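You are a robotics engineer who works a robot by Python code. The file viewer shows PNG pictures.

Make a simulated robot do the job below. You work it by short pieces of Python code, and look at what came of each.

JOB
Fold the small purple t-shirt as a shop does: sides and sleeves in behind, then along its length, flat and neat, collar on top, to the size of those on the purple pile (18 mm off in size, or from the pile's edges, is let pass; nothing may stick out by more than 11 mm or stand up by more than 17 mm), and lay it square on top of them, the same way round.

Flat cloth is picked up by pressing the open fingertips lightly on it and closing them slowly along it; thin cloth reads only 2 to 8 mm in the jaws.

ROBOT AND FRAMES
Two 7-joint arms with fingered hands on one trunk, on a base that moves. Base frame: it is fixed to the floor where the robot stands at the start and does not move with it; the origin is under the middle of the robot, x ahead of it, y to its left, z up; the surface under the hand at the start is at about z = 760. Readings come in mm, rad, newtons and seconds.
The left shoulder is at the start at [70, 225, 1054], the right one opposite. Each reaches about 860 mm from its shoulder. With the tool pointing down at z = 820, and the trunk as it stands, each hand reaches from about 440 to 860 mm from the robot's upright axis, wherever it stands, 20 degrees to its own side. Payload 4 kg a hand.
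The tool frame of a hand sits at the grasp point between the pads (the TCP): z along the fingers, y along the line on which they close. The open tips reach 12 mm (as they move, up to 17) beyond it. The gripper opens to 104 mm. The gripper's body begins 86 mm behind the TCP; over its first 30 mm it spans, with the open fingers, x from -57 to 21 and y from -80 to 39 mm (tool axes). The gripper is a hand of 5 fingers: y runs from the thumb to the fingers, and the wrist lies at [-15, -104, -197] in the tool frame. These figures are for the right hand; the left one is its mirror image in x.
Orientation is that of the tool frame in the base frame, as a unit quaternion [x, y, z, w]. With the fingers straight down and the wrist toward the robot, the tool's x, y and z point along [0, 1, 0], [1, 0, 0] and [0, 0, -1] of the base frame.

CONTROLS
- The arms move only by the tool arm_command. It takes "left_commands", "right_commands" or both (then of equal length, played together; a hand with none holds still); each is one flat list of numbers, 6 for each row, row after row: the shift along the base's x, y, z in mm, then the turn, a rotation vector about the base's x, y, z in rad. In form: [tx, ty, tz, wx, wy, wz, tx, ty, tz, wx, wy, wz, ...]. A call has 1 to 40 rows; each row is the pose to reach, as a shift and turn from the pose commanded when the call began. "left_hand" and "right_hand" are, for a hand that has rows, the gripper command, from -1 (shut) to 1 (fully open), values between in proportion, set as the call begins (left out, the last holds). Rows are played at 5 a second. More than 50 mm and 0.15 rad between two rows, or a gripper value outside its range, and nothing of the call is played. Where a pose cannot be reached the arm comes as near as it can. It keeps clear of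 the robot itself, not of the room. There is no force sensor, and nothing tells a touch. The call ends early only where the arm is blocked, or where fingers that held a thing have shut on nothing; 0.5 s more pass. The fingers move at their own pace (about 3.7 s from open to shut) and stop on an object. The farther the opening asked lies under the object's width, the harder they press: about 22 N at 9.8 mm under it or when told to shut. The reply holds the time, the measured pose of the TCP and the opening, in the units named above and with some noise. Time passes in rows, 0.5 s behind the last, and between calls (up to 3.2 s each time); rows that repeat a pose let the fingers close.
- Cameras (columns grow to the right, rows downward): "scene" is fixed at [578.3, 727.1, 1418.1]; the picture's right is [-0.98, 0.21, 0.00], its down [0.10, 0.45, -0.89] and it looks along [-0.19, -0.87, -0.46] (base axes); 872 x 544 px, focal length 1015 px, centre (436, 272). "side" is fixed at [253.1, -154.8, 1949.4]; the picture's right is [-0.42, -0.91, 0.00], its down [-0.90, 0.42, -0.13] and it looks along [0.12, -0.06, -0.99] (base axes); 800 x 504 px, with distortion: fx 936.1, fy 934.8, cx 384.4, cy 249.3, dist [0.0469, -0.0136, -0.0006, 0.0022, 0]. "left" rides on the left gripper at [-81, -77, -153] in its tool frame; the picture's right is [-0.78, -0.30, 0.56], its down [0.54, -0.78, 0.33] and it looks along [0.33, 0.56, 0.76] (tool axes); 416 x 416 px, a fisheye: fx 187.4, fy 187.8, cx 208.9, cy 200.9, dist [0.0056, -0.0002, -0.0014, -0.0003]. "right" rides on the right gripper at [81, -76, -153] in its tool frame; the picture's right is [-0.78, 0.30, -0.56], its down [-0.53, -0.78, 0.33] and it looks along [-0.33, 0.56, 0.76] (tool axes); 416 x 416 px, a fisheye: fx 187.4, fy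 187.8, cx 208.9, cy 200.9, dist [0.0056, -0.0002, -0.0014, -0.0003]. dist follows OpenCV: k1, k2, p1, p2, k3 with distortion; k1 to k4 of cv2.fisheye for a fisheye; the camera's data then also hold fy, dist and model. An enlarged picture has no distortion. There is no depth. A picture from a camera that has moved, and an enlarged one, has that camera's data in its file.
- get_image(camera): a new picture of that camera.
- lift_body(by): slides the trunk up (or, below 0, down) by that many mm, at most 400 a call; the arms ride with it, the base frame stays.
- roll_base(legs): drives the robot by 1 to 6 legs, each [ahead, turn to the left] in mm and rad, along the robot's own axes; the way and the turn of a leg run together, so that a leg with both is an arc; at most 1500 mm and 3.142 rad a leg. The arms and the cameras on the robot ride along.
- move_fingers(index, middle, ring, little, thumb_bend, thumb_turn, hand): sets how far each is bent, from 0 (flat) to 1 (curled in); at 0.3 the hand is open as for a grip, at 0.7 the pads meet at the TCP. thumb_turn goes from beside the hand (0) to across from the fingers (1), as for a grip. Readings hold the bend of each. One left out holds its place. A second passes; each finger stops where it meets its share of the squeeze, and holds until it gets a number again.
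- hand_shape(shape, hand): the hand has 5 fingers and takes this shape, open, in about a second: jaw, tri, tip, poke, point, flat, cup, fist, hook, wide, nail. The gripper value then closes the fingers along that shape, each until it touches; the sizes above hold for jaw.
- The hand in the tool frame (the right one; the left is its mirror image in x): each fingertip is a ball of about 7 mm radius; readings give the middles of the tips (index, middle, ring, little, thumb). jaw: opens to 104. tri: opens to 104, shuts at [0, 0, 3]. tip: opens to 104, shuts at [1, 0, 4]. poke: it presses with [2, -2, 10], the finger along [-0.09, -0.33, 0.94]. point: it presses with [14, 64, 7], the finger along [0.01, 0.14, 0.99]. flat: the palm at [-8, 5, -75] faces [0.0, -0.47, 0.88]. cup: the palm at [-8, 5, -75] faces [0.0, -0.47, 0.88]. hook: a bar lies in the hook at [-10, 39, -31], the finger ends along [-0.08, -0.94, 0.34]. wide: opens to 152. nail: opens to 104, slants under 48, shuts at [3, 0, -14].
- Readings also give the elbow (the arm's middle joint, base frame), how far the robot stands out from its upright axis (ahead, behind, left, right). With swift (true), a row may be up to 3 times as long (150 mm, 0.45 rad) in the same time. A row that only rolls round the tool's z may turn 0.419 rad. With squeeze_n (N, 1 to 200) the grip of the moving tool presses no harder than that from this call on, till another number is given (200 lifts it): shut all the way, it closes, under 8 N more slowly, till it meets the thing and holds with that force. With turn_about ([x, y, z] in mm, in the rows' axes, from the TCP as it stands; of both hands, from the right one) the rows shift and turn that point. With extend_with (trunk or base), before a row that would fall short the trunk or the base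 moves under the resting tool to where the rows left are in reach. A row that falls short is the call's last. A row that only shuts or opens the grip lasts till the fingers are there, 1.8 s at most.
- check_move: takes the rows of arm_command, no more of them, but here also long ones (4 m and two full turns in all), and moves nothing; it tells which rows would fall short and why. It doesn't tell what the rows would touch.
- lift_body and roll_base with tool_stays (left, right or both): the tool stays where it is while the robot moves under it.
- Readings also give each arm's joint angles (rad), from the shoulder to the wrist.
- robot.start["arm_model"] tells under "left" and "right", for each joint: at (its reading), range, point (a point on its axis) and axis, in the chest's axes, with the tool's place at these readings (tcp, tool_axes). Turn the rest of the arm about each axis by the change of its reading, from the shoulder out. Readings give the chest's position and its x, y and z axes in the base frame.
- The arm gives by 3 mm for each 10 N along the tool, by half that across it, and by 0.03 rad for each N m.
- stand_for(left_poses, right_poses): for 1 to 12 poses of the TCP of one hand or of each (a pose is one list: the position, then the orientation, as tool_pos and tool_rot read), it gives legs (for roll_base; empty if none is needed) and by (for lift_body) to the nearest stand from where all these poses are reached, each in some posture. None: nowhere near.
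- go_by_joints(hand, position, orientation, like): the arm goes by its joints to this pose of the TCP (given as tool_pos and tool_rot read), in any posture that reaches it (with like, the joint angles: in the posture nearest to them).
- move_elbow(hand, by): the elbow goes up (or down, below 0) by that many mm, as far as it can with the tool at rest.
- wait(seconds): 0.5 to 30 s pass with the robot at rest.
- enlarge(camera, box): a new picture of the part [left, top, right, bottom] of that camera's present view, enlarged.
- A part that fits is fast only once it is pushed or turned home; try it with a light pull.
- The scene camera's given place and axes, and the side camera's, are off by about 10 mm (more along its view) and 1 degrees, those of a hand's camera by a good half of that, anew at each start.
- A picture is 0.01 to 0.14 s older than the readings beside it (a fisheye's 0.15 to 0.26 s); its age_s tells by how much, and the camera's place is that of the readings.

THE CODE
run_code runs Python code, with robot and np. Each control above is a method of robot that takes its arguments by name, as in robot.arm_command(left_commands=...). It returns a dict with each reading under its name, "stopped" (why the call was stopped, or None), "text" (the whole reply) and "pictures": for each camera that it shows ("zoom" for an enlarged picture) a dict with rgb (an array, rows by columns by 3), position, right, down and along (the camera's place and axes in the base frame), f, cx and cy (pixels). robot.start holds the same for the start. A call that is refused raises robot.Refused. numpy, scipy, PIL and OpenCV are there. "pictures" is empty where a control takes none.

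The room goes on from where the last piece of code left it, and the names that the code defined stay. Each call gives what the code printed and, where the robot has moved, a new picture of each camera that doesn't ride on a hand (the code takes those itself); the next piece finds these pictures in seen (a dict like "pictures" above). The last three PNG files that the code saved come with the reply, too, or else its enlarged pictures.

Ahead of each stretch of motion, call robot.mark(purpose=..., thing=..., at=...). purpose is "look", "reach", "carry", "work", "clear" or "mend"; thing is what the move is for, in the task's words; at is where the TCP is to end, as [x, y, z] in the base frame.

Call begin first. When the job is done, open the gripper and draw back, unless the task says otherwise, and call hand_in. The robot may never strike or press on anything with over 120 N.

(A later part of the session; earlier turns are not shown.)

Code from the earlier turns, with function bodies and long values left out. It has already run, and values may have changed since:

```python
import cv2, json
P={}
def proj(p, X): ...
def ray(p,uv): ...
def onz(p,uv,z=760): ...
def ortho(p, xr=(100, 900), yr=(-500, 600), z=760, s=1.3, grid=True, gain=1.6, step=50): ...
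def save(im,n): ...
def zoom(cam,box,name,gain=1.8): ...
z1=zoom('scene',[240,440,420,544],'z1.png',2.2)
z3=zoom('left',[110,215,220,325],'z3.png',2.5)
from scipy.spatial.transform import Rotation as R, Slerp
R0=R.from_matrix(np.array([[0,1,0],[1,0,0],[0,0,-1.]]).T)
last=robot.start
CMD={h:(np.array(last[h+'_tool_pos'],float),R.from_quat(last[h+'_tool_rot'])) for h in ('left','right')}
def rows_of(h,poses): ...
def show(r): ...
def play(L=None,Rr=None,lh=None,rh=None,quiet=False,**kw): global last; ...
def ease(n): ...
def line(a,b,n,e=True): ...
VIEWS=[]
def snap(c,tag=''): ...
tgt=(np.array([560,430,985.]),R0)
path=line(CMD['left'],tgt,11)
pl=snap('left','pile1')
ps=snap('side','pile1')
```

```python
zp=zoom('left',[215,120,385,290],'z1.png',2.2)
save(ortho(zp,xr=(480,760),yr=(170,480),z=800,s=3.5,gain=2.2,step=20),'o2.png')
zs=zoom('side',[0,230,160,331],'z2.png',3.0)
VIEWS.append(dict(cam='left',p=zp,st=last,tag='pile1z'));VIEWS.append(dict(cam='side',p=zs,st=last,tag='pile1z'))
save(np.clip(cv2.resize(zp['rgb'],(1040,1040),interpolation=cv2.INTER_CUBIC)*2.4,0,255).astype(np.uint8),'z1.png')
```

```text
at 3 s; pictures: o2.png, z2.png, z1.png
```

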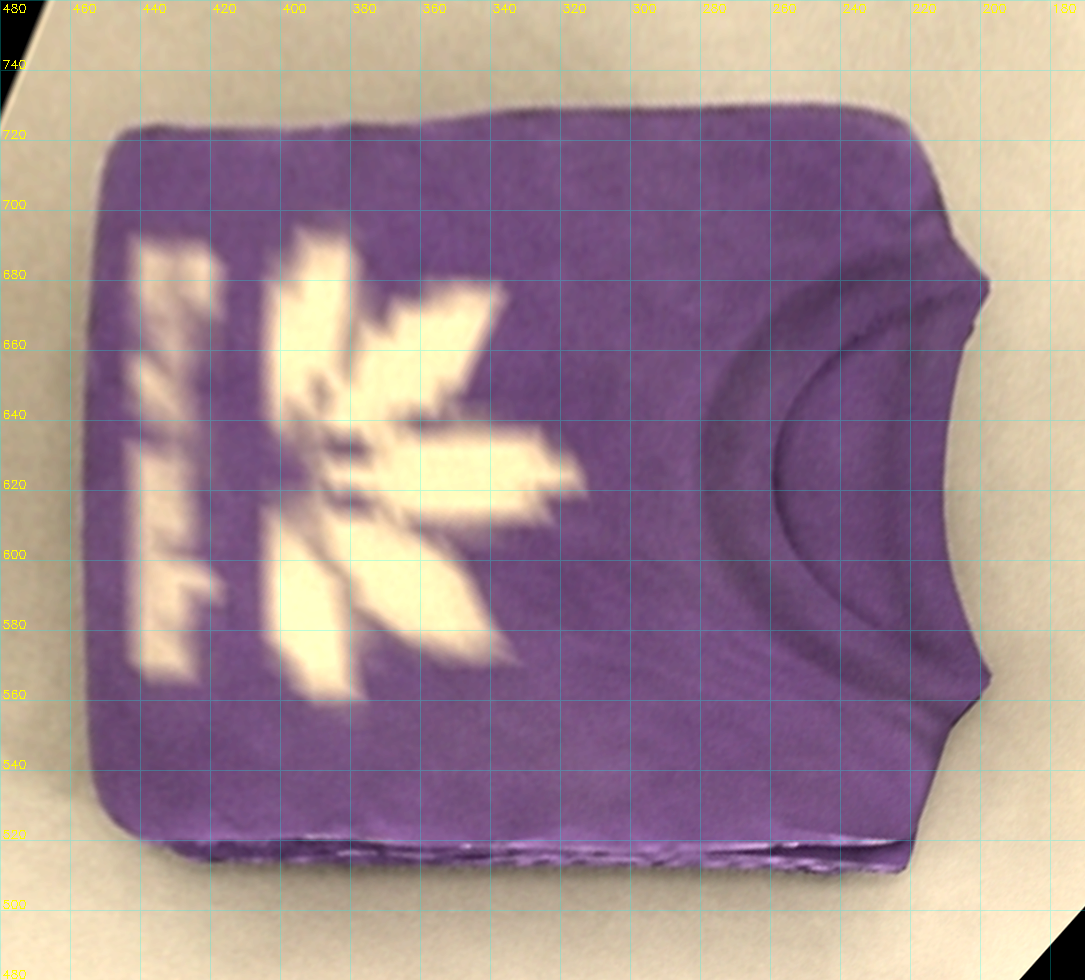

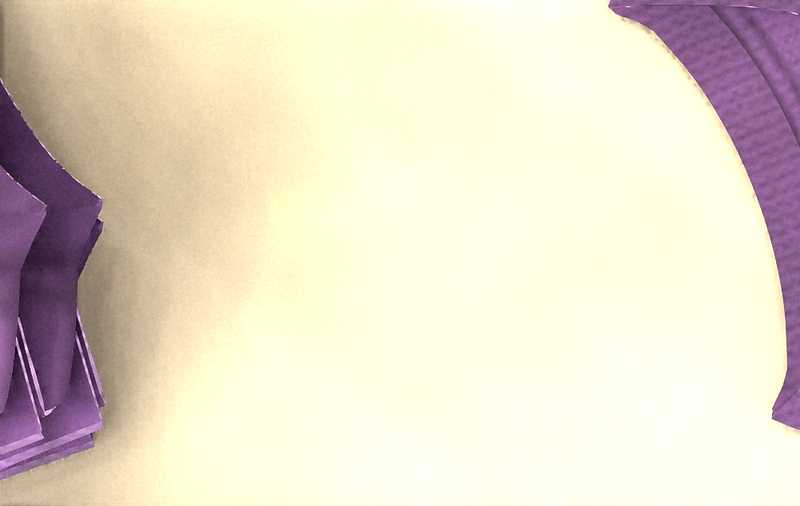

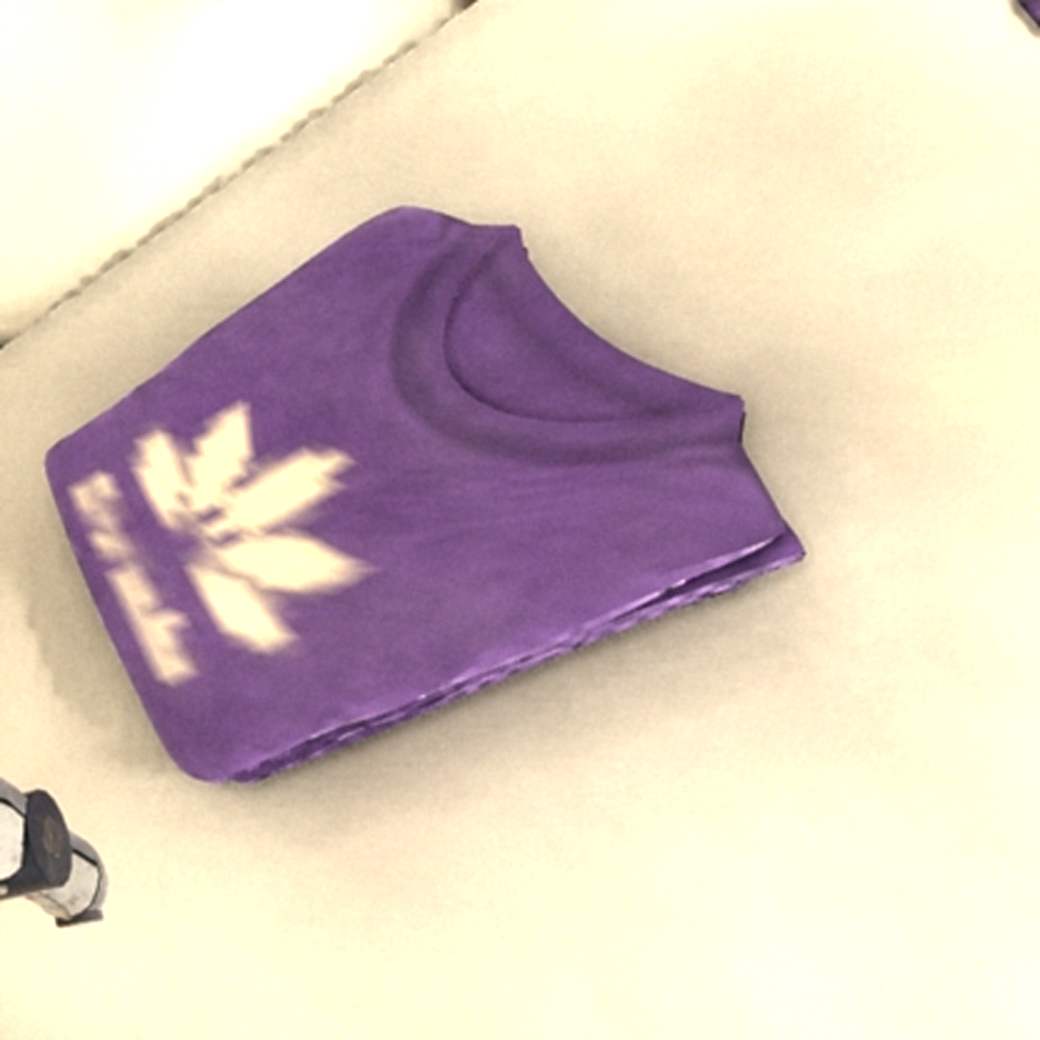

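```python
def patch(p,c,z=760,half=25,s=3):
    g=np.arange(-half*s,half*s+1)/s
    X=np.stack(list(np.meshgrid(c[0]-g,c[1]-g,indexing='ij'))+[np.full((len(g),len(g)),z)],-1)
    uv=proj(p,X).astype(np.float32)
    return cv2.remap(np.ascontiguousarray(p['rgb']),uv[...,0],uv[...,1],cv2.INTER_CUBIC)
def chroma(im):
    im=im.astype(np.float32); return im[...,1]
feat={'leaf0':(501,-45),'leafF1':(547,-68),'leafN1':(454,-66),'leafF2':(560,-110),'leafN2':(438,-106),'textF':(548,-153),'textN':(445,-150),
 'slFa':(778,-54),'slFb':(716,-151),'pitF':(678,-137),'hemF':(671,-425),'slNa':(222,-39),'slNb':(282,-139),'pitN':(317,-127),'hemN':(311,-417),'colN':(446,75),'colF':(562,73)}
ref=ps
views={'scene':P['scene'],'left':P['left'],'right':P['right'],'left1':pl}
def guess(v,c):
    c=np.array(c,float)
    if v=='scene': return c+np.array([(c[0]-400)*0.04,-40+(c[1]+50)*0.07])
    if v=='left': return c+np.array([(c[0]-430)*0.045,-8+(c[1]+50)*0.04])
    return c
obs=[]; tiles=[]
for n,c in feat.items():
    T=patch(ref,c,half=18); row=[cv2.resize(T,(80,80))]
    obs.append(('side',n,proj(ref,[c[0],c[1],760]),1.0))
    for v,p in views.items():
        g=guess(v,c); I=patch(p,g,half=38)
        res=cv2.matchTemplate(chroma(I),cv2.GaussianBlur(chroma(T),(0,0),1.5),cv2.TM_CCOEFF_NORMED)
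        _,mx,_,loc=cv2.minMaxLoc(res)
        q=g-np.array([loc[1]-60,loc[0]-60])/3
        row.append(cv2.resize(patch(p,q,half=18),(80,80)))
        print(n,v,np.round(q-c,1),round(mx,2),end=' | ')
        obs.append((v,n,proj(p,[q[0],q[1],760]),mx))
    print(); tiles.append(np.vstack(row))
save(np.clip(np.hstack(tiles)*1.8,0,255).astype(np.uint8),'t.png')
```

```text
leaf0 scene [  4.4 -40.3] 0.99 | leaf0 left [ 2.9 -6.8] 0.99 | leaf0 right [6.7 2.7] 0.99 | leaf0 left1 [20. 20.] 0.0 | 
leafF1 scene [  6.2 -40.9] 0.99 | leafF1 left [ 5.3 -8.1] 0.99 | leafF1 right [7.3 2.7] 0.99 | leafF1 left1 [20. 20.] 0.0 | 
leafN1 scene [  2.5 -41.8] 0.99 | leafN1 left [ 0.4 -8. ] 0.99 | leafN1 right [6.3 2.7] 0.99 | leafN1 left1 [20. 20.] 0.0 | 
leafF2 scene [  7.4 -43.2] 0.99 | leafF2 left [  5.9 -10.1] 0.99 | leafF2 right [7.7 2.7] 0.99 | leafF2 left1 [20. 20.] 0.0 | 
leafN2 scene [  1.9 -44.3] 0.99 | leafN2 left [-0.6 -9.9] 0.99 | leafN2 right [6.3 2.3] 0.99 | leafN2 left1 [20. 20.] 0.0 | 
textF scene [  6.6 -45.9] 0.96 | textF left [  4.3 -11.8] 0.95 | textF right [7.3 2.3] 0.92 | textF left1 [20. 20.] 0.0 | 
textN scene [  3.1 -47. ] 0.95 | textN left [  0.3 -11.7] 0.96 | textN right [6.7 2.3] 0.96 | textN left1 [20. 20.] 0.0 | 
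slFa scene [ 15.8 -34.3] 0.96 | slFa left [14.3 -7.2] 0.98 | slFa right [5.7 2. ] 0.98 | slFa left1 [ 12.7 -19. ] 0.99 | 
slFb scene [ 15.3 -43.1] 0.94 | slFb left [ 13.2 -10. ] 0.98 | slFb right [7.3 5. ] 0.98 | slFb left1 [-12.7  -8.7] 0.38 | 
pitF scene [ 12.1 -40.4] 0.95 | pitF left [ 9.8 -8.1] 0.98 | pitF right [6.  5.7] 0.97 | pitF left1 [-14.  20.] 0.42 | 
hemF scene [  5.8 -86.2] 0.24 | hemF left [ -9.2 -21.3] 0.14 | hemF right [-13.3   4.3] 0.13 | hemF left1 [20. 20.] 0.0 | 
slNa scene [-24.1 -56.2] 0.58 | slNa left [-5.4 -3.6] 0.16 | slNa right [20. 20.] 0.0 | slNa left1 [20. 20.] 0.0 | 
slNb scene [ -5.4 -48.2] 0.93 | slNb left [-20.3 -29.6] 0.21 | slNb right [6.  2.3] 0.99 | slNb left1 [20. 20.] 0.0 | 
pitN scene [ -1.  -44.7] 0.96 | pitN left [11.2 -1.1] 0.28 | pitN right [7.  2.7] 0.98 | pitN left1 [20. 20.] 0.0 | 
hemN scene [ -1.2 -67.7] 0.96 | hemN left [14.6 -2.7] 0.0 | hemN right [7. 2.] 0.99 | hemN left1 [20. 20.] 0.0 | 
colN scene [ 21.8 -11.2] 0.0 | colN left [ 1.1 -3.3] 0.99 | colN right [6.7 1. ] 0.99 | colN left1 [20. 20.] 0.21 | 
colF scene [ 26.5 -11.4] 0.0 | colF left [ 5.9 -3.1] 0.99 | colF right [6. 1.] 0.99 | colF left1 [  3.3 -13.3] 0.98 |
at 3 s; pictures: t.png
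```

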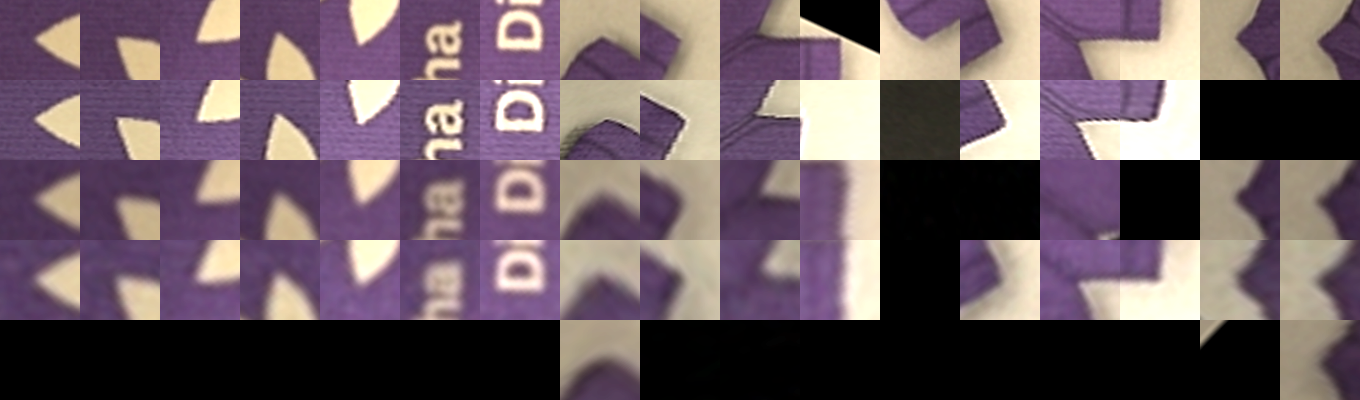

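```python
from scipy.optimize import least_squares
CAMS=['side','scene','left','right']
def corr(p,d):
    M=np.stack([p['right'],p['down'],p['along']],1)  # cam->base
    U,_,Vt=np.linalg.svd(M); M=U@Vt
    M2=M@R.from_rotvec(d[3:]).as_matrix()
    q=dict(p); q['position']=np.array(p['position'])+M@d[:3]; q['right'],q['down'],q['along']=M2.T
    return q
VW={'side':('side',ps),'scene':('scene',P['scene']),'left':('left',P['left']),'right':('right',P['right']),'left1':('left',pl)}
good=[o for o in obs if o[3]>0.9]
names=list(feat)
EXTRA=[]  # (cam,p,X,uv,sigma)
def unpack(x):
    D={c:x[6*i:6*i+6] for i,c in enumerate(CAMS)}; z=x[24]; F=x[25:].reshape(-1,3); return D,z,F
def resid(x):
    D,z,F=unpack(x); r=[]
    C={v:corr(p,D[c]) for v,(c,p) in VW.items()}
    for v,n,uv,_ in good:
        f=F[names.index(n)]; s={'side':0.4,'scene':0.6,'left':0.25,'right':0.25,'left1':0.4}[v]
        r+=list((proj(C[v],[f[0],f[1],z+f[2]])-uv)/s)
    for c,p,X,uv,s in EXTRA: r+=list((proj(corr(p,D[c]),X)-uv)/s)
    for c in CAMS:
        sp,sr=(7,0.012) if c in('side','scene') else (3.5,0.007)
        r+=list(D[c][:3]/sp)+list(D[c][3:]/sr)
    r.append((z-762)/6)
    for n,f in zip(names,F): r.append(f[2]/(4 if n.startswith('sl') or n.startswith('col') else 0.7))
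    return np.array(r)
x0=np.r_[np.zeros(24),762,np.array([list(feat[n])+[0] for n in names]).ravel()]
sol=least_squares(resid,x0,x_scale='jac'); D,zt,F=unpack(sol.x)
cov=np.linalg.inv(sol.jac.T@sol.jac); sd=np.sqrt(np.diag(cov))
print('cost',sol.cost,len(sol.fun),'z',zt,sd[24])
for c in CAMS: print(c,np.round(D[c][:3],1),np.round(np.degrees(D[c][3:]),2))
for i,n in enumerate(names): print(n,np.round(F[i],1),np.round(sd[25+3*i:28+3*i],1))
def C(p,c): return corr(p,D[c])
save(ortho(C(ps,'side'),xr=(150,860),yr=(-500,300),z=zt,s=1.6),'o1.png')
save(ortho(C(P['left'],'left'),xr=(480,760),yr=(170,480),z=805,s=3.5,gain=2.2,step=20),'o2.png')
save(ortho(C(zs,'side'),xr=(480,760),yr=(170,480),z=805,s=3.5,gain=2.8,step=20),'o3.png')
```

```text
cost 29.6118878209817 160 z 765.248219891652 2.620582873891677
side [ 3.7  1.6 -8. ] [ 0.38 -0.16 -0.27]
scene [-2.4  4.2  0.3] [-0.88  0.39 -0.01]
left [-0.4  2.5  9.9] [-0.16 -0.11 -0.09]
right [ 6.1  3.1 -4.9] [ 0.17  0.12 -0.04]
leaf0 [ 5.057e+02 -4.660e+01  2.000e-01] [2.7 2.7 0.5]
leafF1 [ 5.522e+02 -6.960e+01  2.000e-01] [2.7 2.7 0.5]
leafN1 [ 4.583e+02 -6.790e+01  1.000e-01] [2.7 2.6 0.5]
leafF2 [ 5.656e+02 -1.118e+02  2.000e-01] [2.8 2.7 0.5]
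leafN2 [ 4.422e+02 -1.083e+02  1.000e-01] [2.7 2.6 0.5]
textF [ 5.532e+02 -1.550e+02  1.000e-01] [2.8 2.7 0.5]
textN [ 4.498e+02 -1.524e+02  1.000e-01] [2.7 2.6 0.5]
slFa [785.5 -54.1  -2. ] [3.1 2.9 0.9]
slFb [ 7.229e+02 -1.512e+02  2.000e-01] [3.  2.8 0.9]
pitF [ 6.839e+02 -1.366e+02 -4.000e-01] [2.9 2.8 0.6]
hemF [ 678.7 -427.3    0. ] [3.2 3.  0.7]
slNa [225.7 -42.1   0. ] [2.9 2.7 4. ]
slNb [ 285.8 -141.9    0.6] [2.8 2.6 1. ]
pitN [ 321.7 -129.5   -0.5] [2.7 2.6 0.6]
hemN [ 3.166e+02 -4.206e+02  2.000e-01] [2.8 2.9 0.7]
colN [450.4  73.9  -2.8] [2.7 2.8 1.7]
colF [567.8  72.9  -3.9] [2.8 2.9 1.4]
at 3 s; pictures: o1.png, o2.png, o3.png
```

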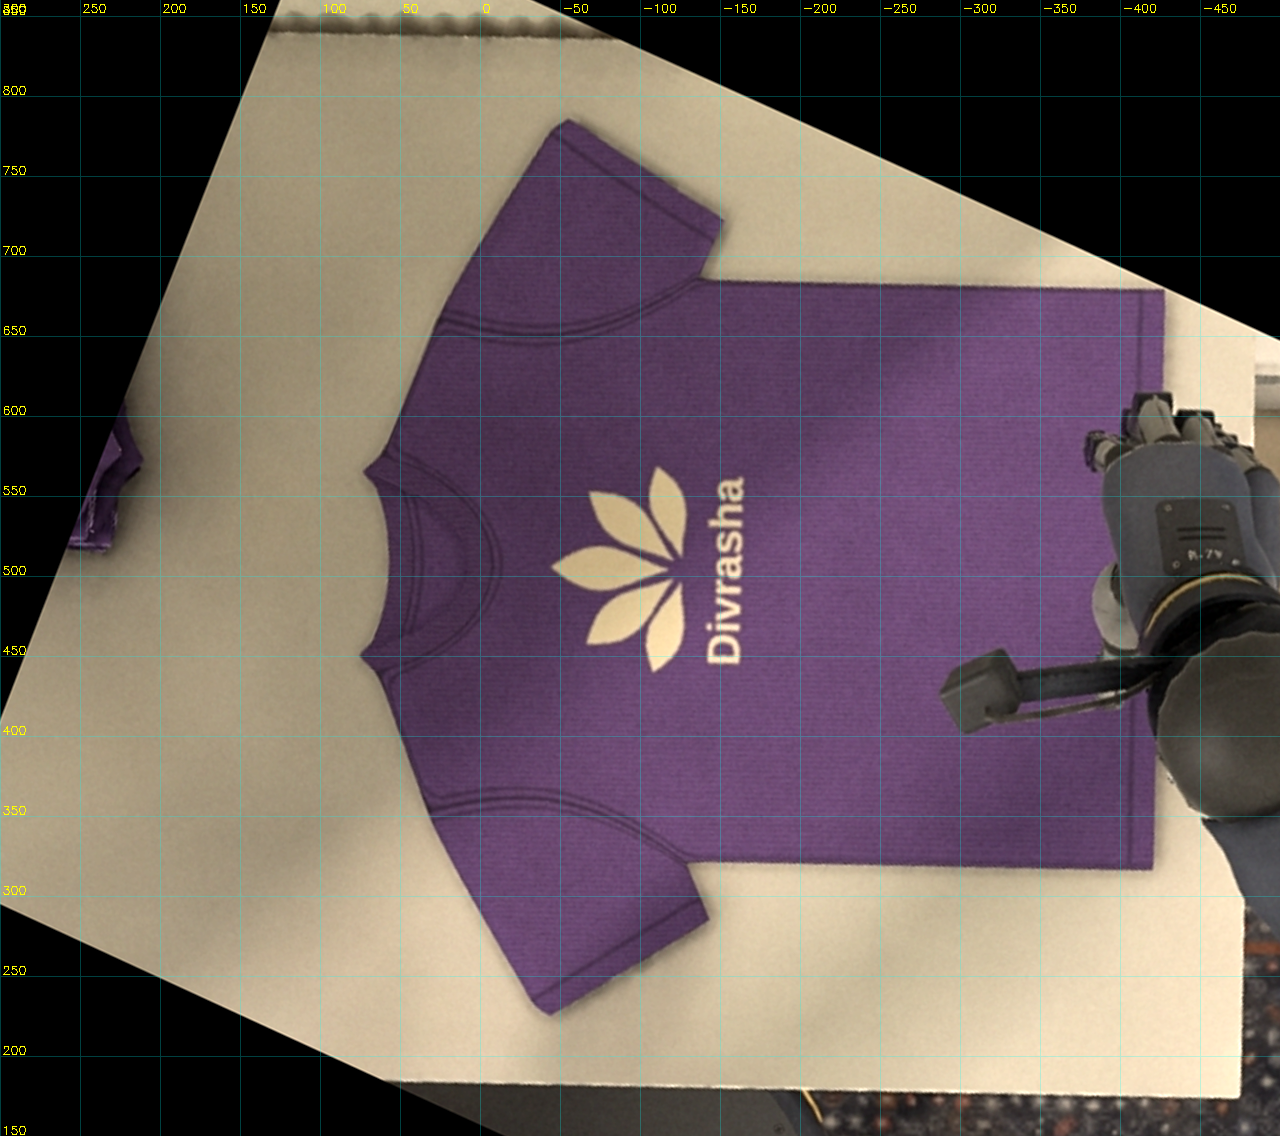

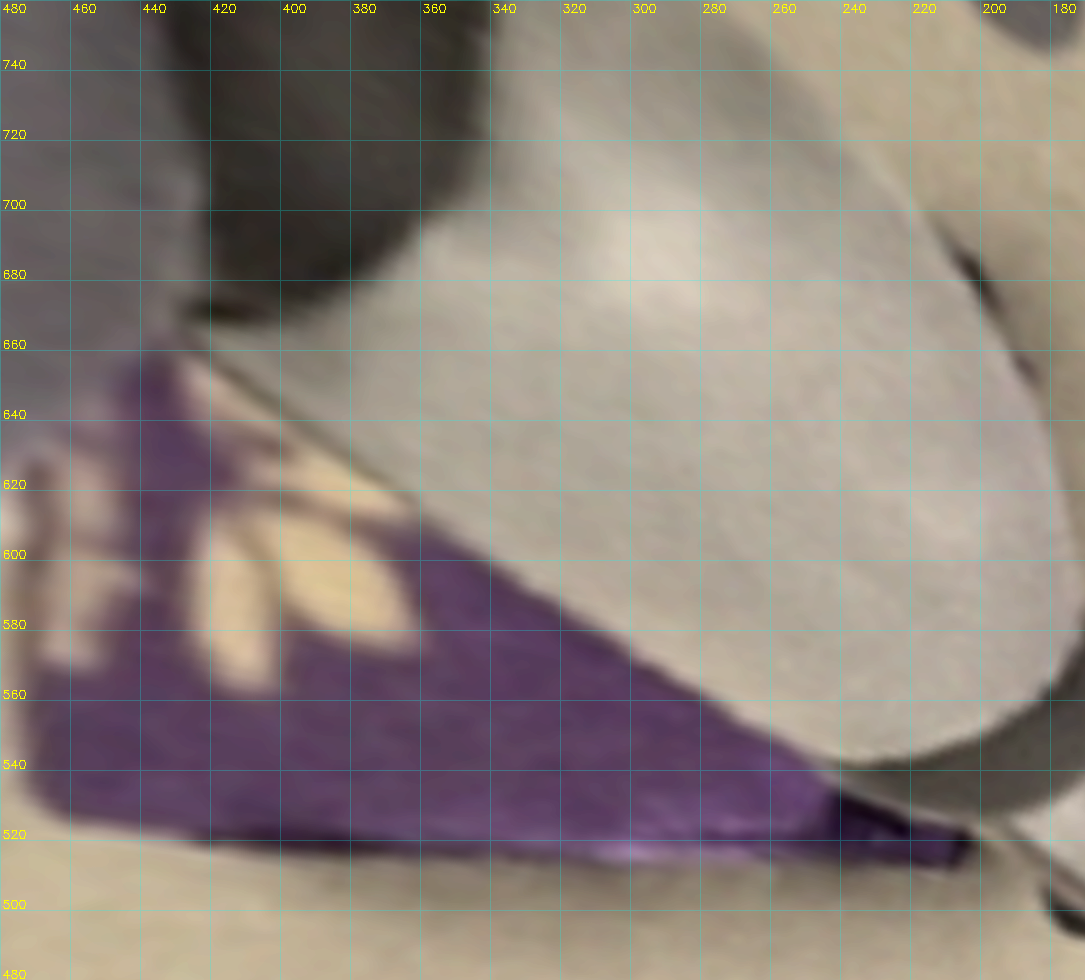

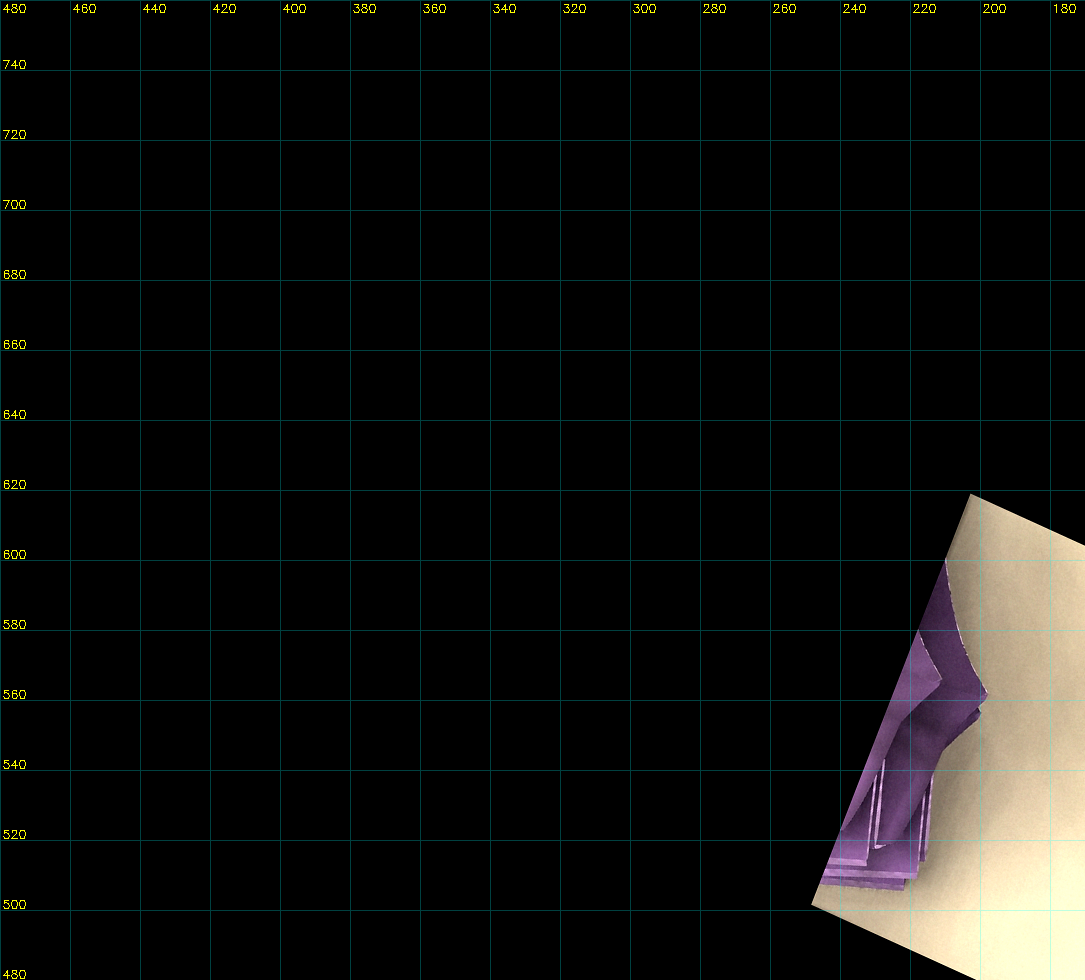

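```python
def tri(rays):
    A=np.zeros((3,3)); b=np.zeros(3)
    for o,w in rays:
        M=np.eye(3)-np.outer(w,w); A+=M; b+=M@o
    X=np.linalg.solve(A,b); return X,[round(float(np.linalg.norm(np.cross(X-o,w))),1) for o,w in rays]
a=C(P['left'],'left'); b=C(zp,'left'); b0=C(pl,'left'); s_=C(zs,'side')
for z in range(810,834,2):
    A=patch(a,(592,385),z,half=24)[...,1].astype(np.float32); B=patch(b0,(592,385),z,half=34)[...,1].astype(np.float32)
    m=np.ones_like(A); ii,jj=np.mgrid[:A.shape[0],:A.shape[1]]; m[ii<jj*0.5-20]=0
    res=cv2.matchTemplate(B,A,cv2.TM_CCOEFF_NORMED,mask=m); _,mx,_,loc=cv2.minMaxLoc(res)
    print(z,round(mx,3),(loc[1]-30)/3,(loc[0]-30)/3)
print('collar tip',tri([(b['position'],ray(b,(742*0.4-0.3,398*0.4-0.3))),(s_['position'],ray(s_,(46,208)))]))
save(ortho(b,xr=(480,760),yr=(170,480),z=821,s=3.5,gain=2.2,step=20),'o2.png')
```

```text
810 0.978 1.3333333333333333 10.0
812 0.978 1.3333333333333333 8.0
814 0.974 1.0 5.333333333333333
816 0.971 0.6666666666666666 2.6666666666666665
818 0.972 0.3333333333333333 0.3333333333333333
820 0.977 0.3333333333333333 -2.3333333333333335
822 0.98 0.0 -4.666666666666667
824 0.982 0.0 -7.333333333333333
826 0.983 0.0 -9.666666666666666
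828 0.952 0.6666666666666666 -10.0
830 0.843 0.6666666666666666 -10.0
832 0.677 -2.6666666666666665 -10.0
collar tip (array([565.20917577, 210.29013956, 808.22401298]), [0.6, 0.6])
at 3 s; pictures: o2.png
```

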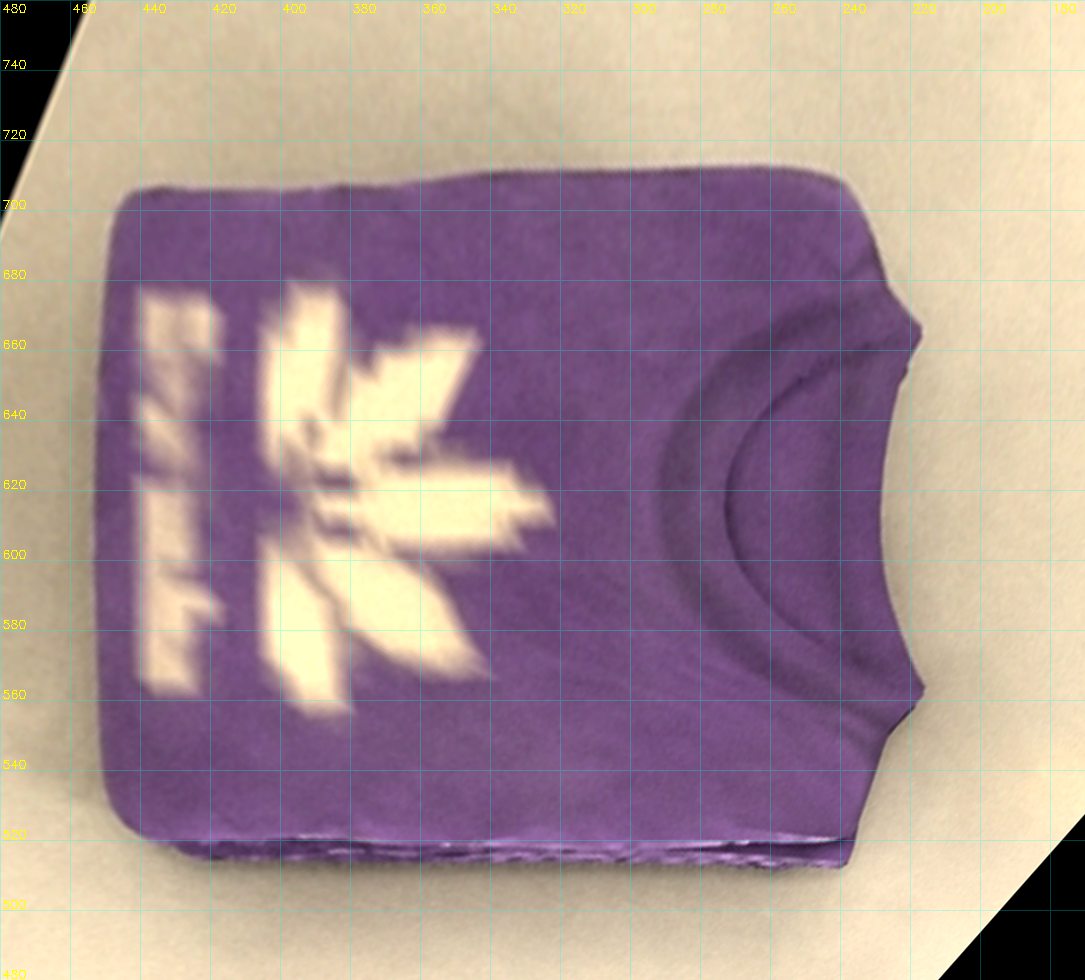

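```python
def ori(yaw=0,tilt=0,roll=0):
    # tilt>0: fingers point forward (hand's own forward), yaw about base z, roll about hand's forward axis
    return R.from_euler('z',yaw,degrees=True)*R.from_euler('x',roll,degrees=True)*R.from_euler('y',-tilt,degrees=True)*R0
def xc(y): return 505.8+0.0195*y
def pose(x,y,z,*a): return (np.array([x,y,z],float),ori(*a))
def chk(L=None,Rr=None,**kw):
    a={}
    if L is not None: a['left_commands']=rows_of('left',L)
    if Rr is not None: a['right_commands']=rows_of('right',Rr)
    t=robot.check_move(**a,**kw)['text']; print(t); return t
L=[pose(606,15,900,-1),pose(606,15,776,-1),pose(700,15,1000,0,20),pose(785,15,1175,0,35),pose(600,15,980,0,30),pose(400,15,790,0,25)]
Rr=[pose(598,-400,900,-1),pose(598,-400,776,-1),pose(700,-400,1000,0,20),pose(785,-400,1175,0,35),pose(600,-400,980,0,30),pose(400,-400,790,0,25)]
chk(L,Rr);
```

```text
every row is in reach
left fingertips at the last pose, as now bent (base frame): [[454.0, 9.0, 811.0], [455.0, 26.0, 810.0], [454.0, 43.0, 814.0], [443.0, 58.0, 830.0], [347.0, 15.0, 762.0]]
right fingertips at the last pose, as now bent (base frame): [[454.0, -394.0, 811.0], [455.0, -411.0, 810.0], [453.0, -428.0, 814.0], [443.0, -443.0, 830.0], [347.0, -400.0, 762.0]]
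at 3 s; pictures: scene, side
```

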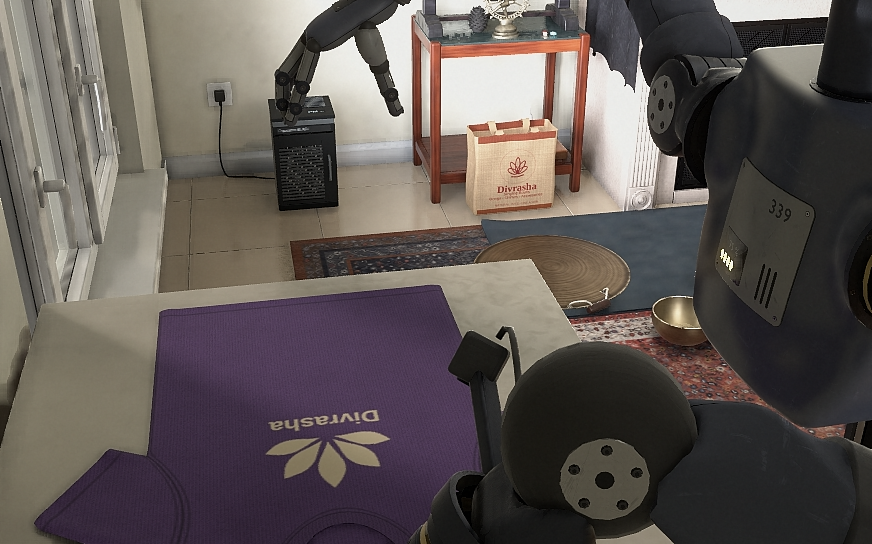

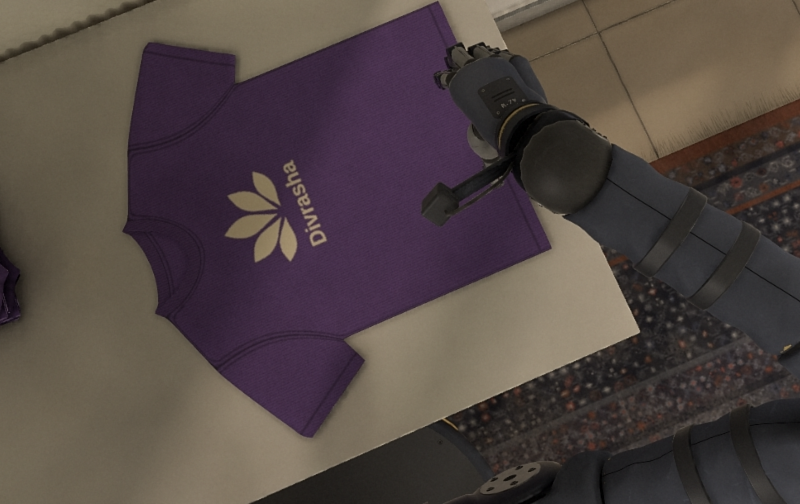

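```python
def bez(pts,r0,r1,n,rot_end=1.0):
    pts=[np.array(p,float) for p in pts]
    T=np.linspace(0,1,400); Q=[np.outer(np.ones_like(T),p) for p in pts]
    while len(Q)>1: Q=[a*(1-T[:,None])+b*T[:,None] for a,b in zip(Q[:-1],Q[1:])]
    Q=Q[0]; s=np.r_[0,np.cumsum(np.linalg.norm(np.diff(Q,axis=0),axis=1))]; s/=s[-1]
    sl=Slerp([0,1],R.concatenate([r0,r1]))
    return [(np.array([np.interp(t,s,Q[:,k]) for k in range(3)]),sl(min(t/rot_end,1.0))) for t in ease(n)]
def steps(h,path):
    ps_=[CMD[h]]+list(path)
    return round(max(np.linalg.norm(b[0]-a[0]) for a,b in zip(ps_[:-1],ps_[1:])),1), round(max((b[1]*a[1].inv()).magnitude() for a,b in zip(ps_[:-1],ps_[1:])),3)
def gv(w): return w/104*2-1
gL=np.array([xc(15)+99,15]); gR=np.array([xc(-400)+99,-400])
L=bez([CMD['left'][0],[*gL,960],[*gL,793]],CMD['left'][1],ori(-1),15)
Rr=bez([CMD['right'][0],[*gR,920],[*gR,793]],CMD['right'][1],ori(-1),15)
print(steps('left',L),steps('right',Rr))
robot.mark(purpose='reach',thing='purple t-shirt, far fold line at shoulder and hem',at=[float(gL[0]),15,778])
r=play(L,Rr,lh=gv(54),rh=gv(54))
for h in('left','right'): print(r[h+'_fingertips'],r[h+'_bend'])
def big(p,name,g=1.9,n=1040): save(np.clip(cv2.resize(p['rgb'],(n,n),interpolation=cv2.INTER_CUBIC)*g,0,255).astype(np.uint8),name)
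hl=snap('left','hov1'); hr=snap('right','hov1'); hs=snap('side','hov1'); hc=snap('scene','hov1')
big(hl,'l.png'); big(hr,'r.png')
```

```text
(np.float64(42.7), 0.001) (np.float64(26.3), 0.002)
left pos [604.6  14.9 791.9] err [-0.5 -0.1 -1.1] [0.004 0.001 0.003] w 53.8 q [1.361, 0.344, -1.508, 1.588, 0.757, -1.363, 1.29] elb [381.0, 318.0, 990.0]
right pos [ 596.9 -400.1  792. ] err [-0.1 -0.1 -1. ] [-0.001  0.001  0.003] w 53.8 q [-0.901, 2.281, 0.293, 1.634, 1.408, -0.323, 0.894] elb [254.0, -471.0, 1175.0]
stopped None clock 7.2 chest [0.3, -0.1, 1059.0]
[[-6.3, 33.2, 5.0], [11.3, 34.7, 3.3], [27.5, 34.3, 0.1], [41.2, 37.1, -12.1], [0.3, -34.2, 3.6]] [0.49, 0.49, 0.49, 0.49, 0.49, 1.0]
[[5.9, 34.7, 3.6], [-10.6, 34.0, 4.5], [-26.7, 34.6, 0.1], [-42.5, 36.3, -12.1], [-0.4, -34.5, 2.4]] [0.49, 0.49, 0.49, 0.49, 0.49, 1.0]
at 7 s; pictures: scene, side, l.png, r.png
```

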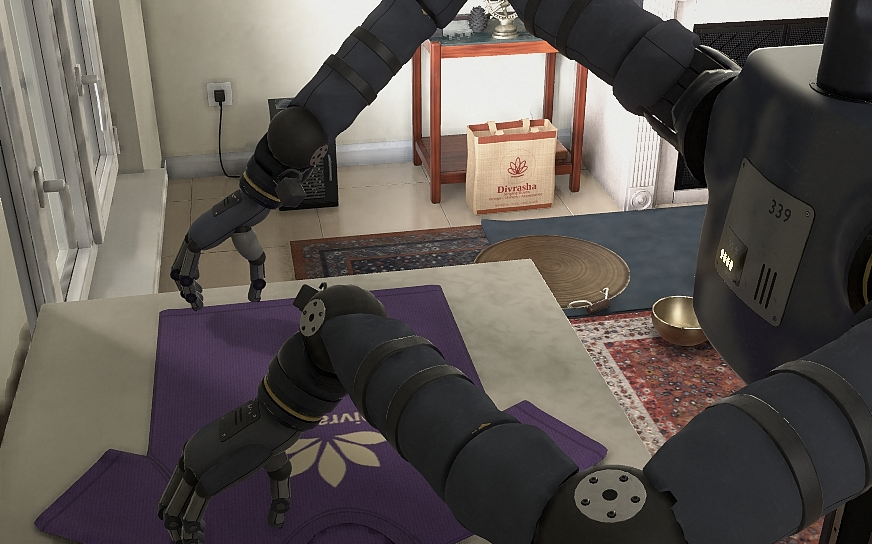

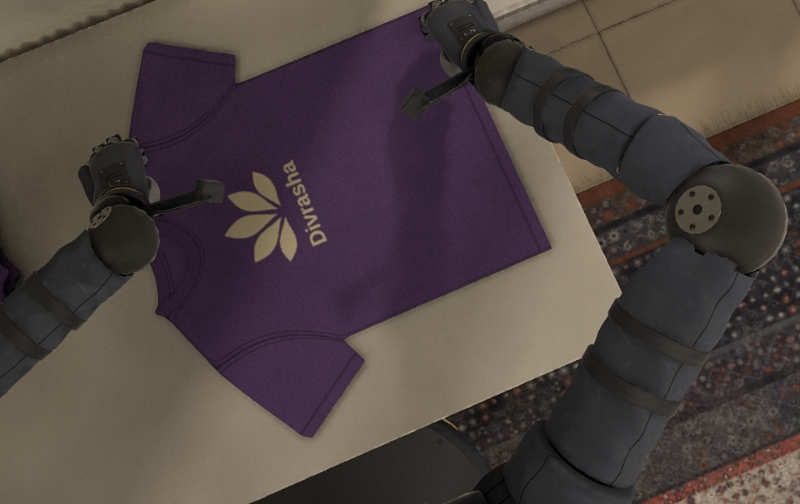

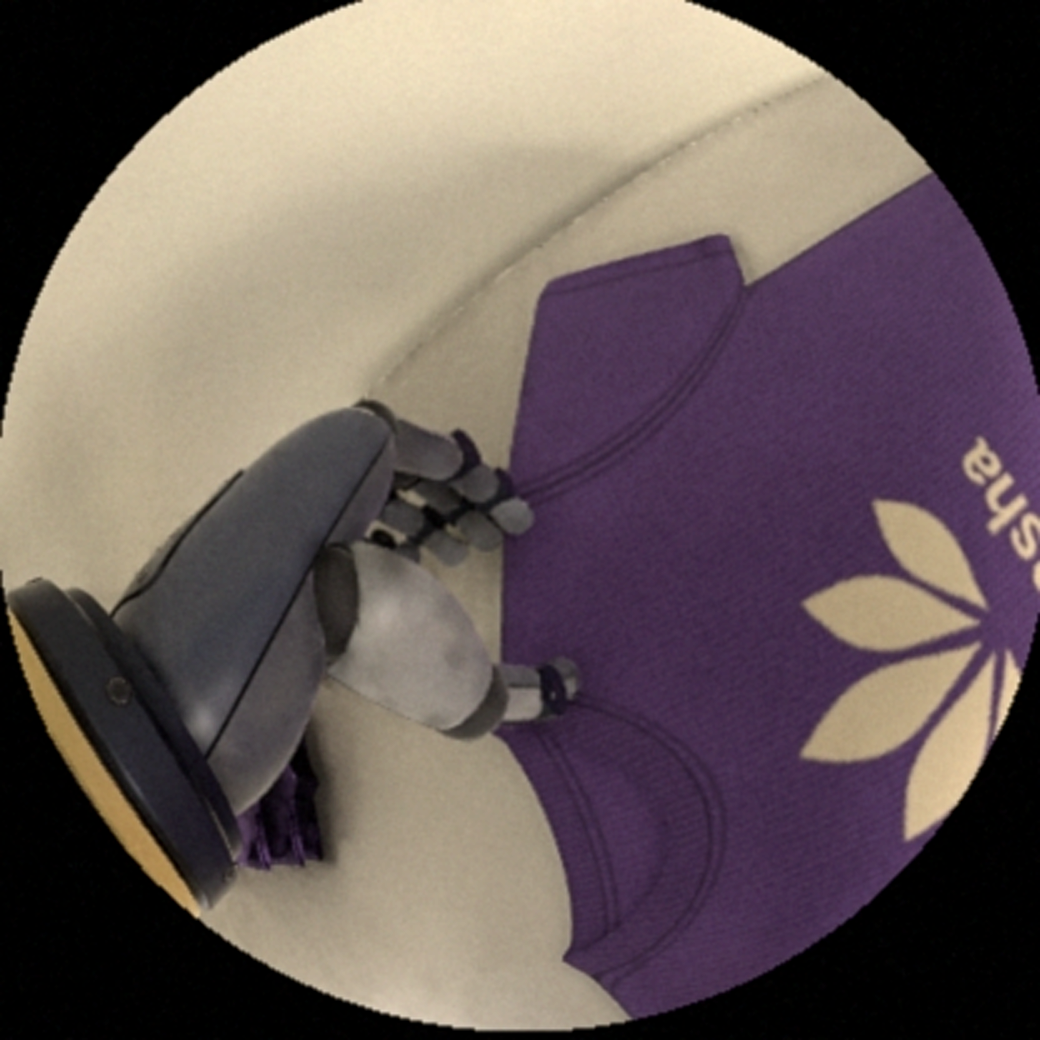

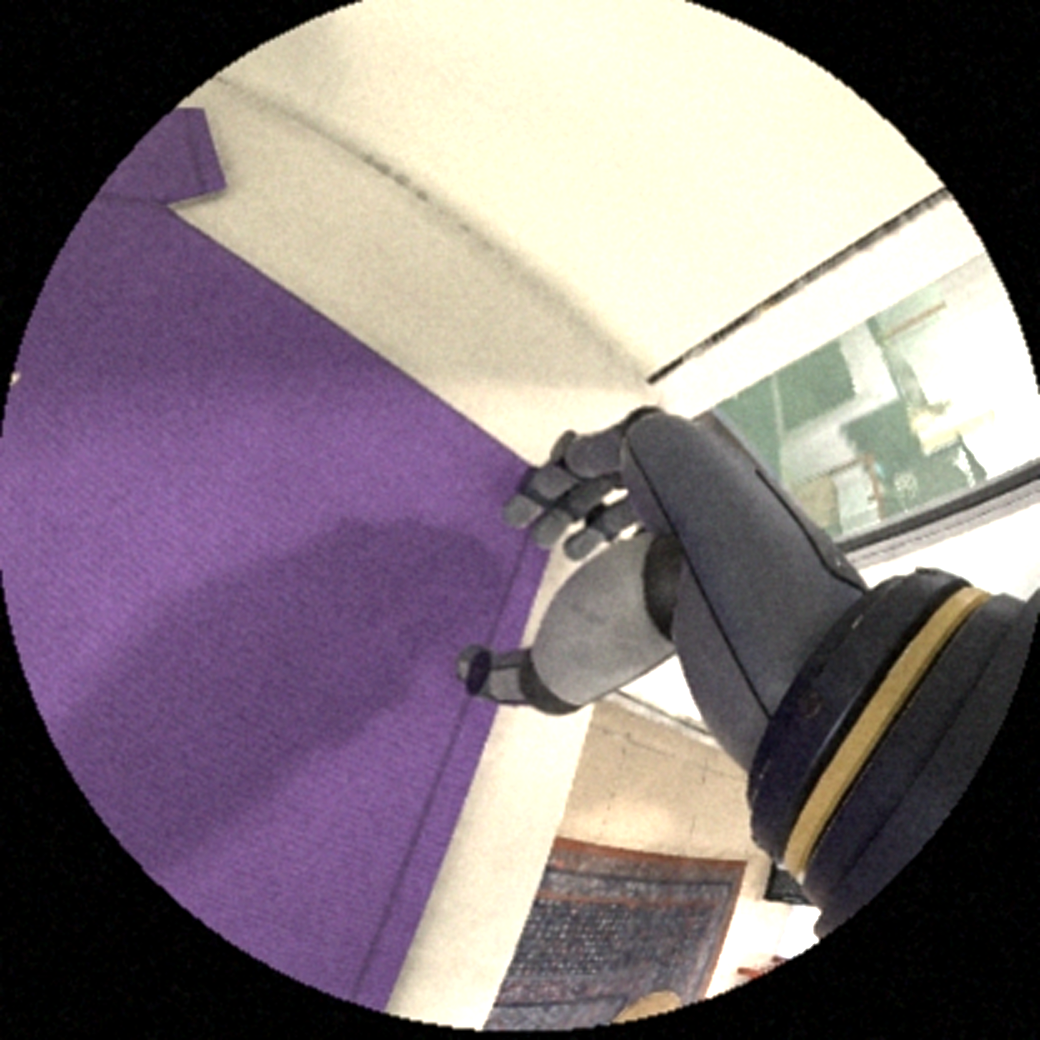

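```python
def tips(st,h,nominal=None):
    Rm=R.from_quat(st[h+'_tool_rot']); t=np.array(st[h+'_fingertips'] if nominal is None else nominal,float)
    return np.array(st[h+'_tool_pos'])+Rm.apply(t)
def nomtips(h,w):
    y=w/2+7.3; t=np.array([[6,y,3.8],[-11,y,4],[-27.5,y+0.5,0],[-42,y+2.5,-12],[0,-y,2.8]])
    if h=='left': t[:,0]*=-1
    return t
def overlay(p,cam,pts,rad=7,g=1.9,up=1):
    q=C(p,cam); im=np.clip(cv2.resize(p['rgb'],None,fx=up,fy=up,interpolation=cv2.INTER_CUBIC)*g,0,255).astype(np.uint8).copy()
    for X in pts:
        uv=(proj(q,X)+0.5)*up-0.5; rr=np.linalg.norm(proj(q,X+rad*q['right'])-proj(q,X))*up
        cv2.circle(im,(int(round(uv[0])),int(round(uv[1]))),int(round(rr)),(0,255,0),1)
    return im
Z={}
def zz(cam,box): return robot.enlarge(camera=cam,box=box)['pictures']['zoom']
Z['l']=zz('left',[155,180,255,300]); Z['r']=zz('right',[160,180,260,300]); Z['cl']=zz('scene',[150,450,310,544]); Z['cr']=zz('scene',[150,230,290,320])
stH=last
tl=tips(last,'left',nomtips('left',53.8)); tr=tips(last,'right',nomtips('right',53.8))
save(np.hstack([overlay(Z['l'],'left',tl,up=2,g=2.2),overlay(Z['r'],'right',tr,up=2,g=1.5)]),'a.png')
save(np.vstack([overlay(Z['cl'],'scene',tl,g=2.6),overlay(Z['cr'],'scene',tr,g=2.6)]),'b.png')
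```

```text
at 7 s; pictures: a.png, b.png
```

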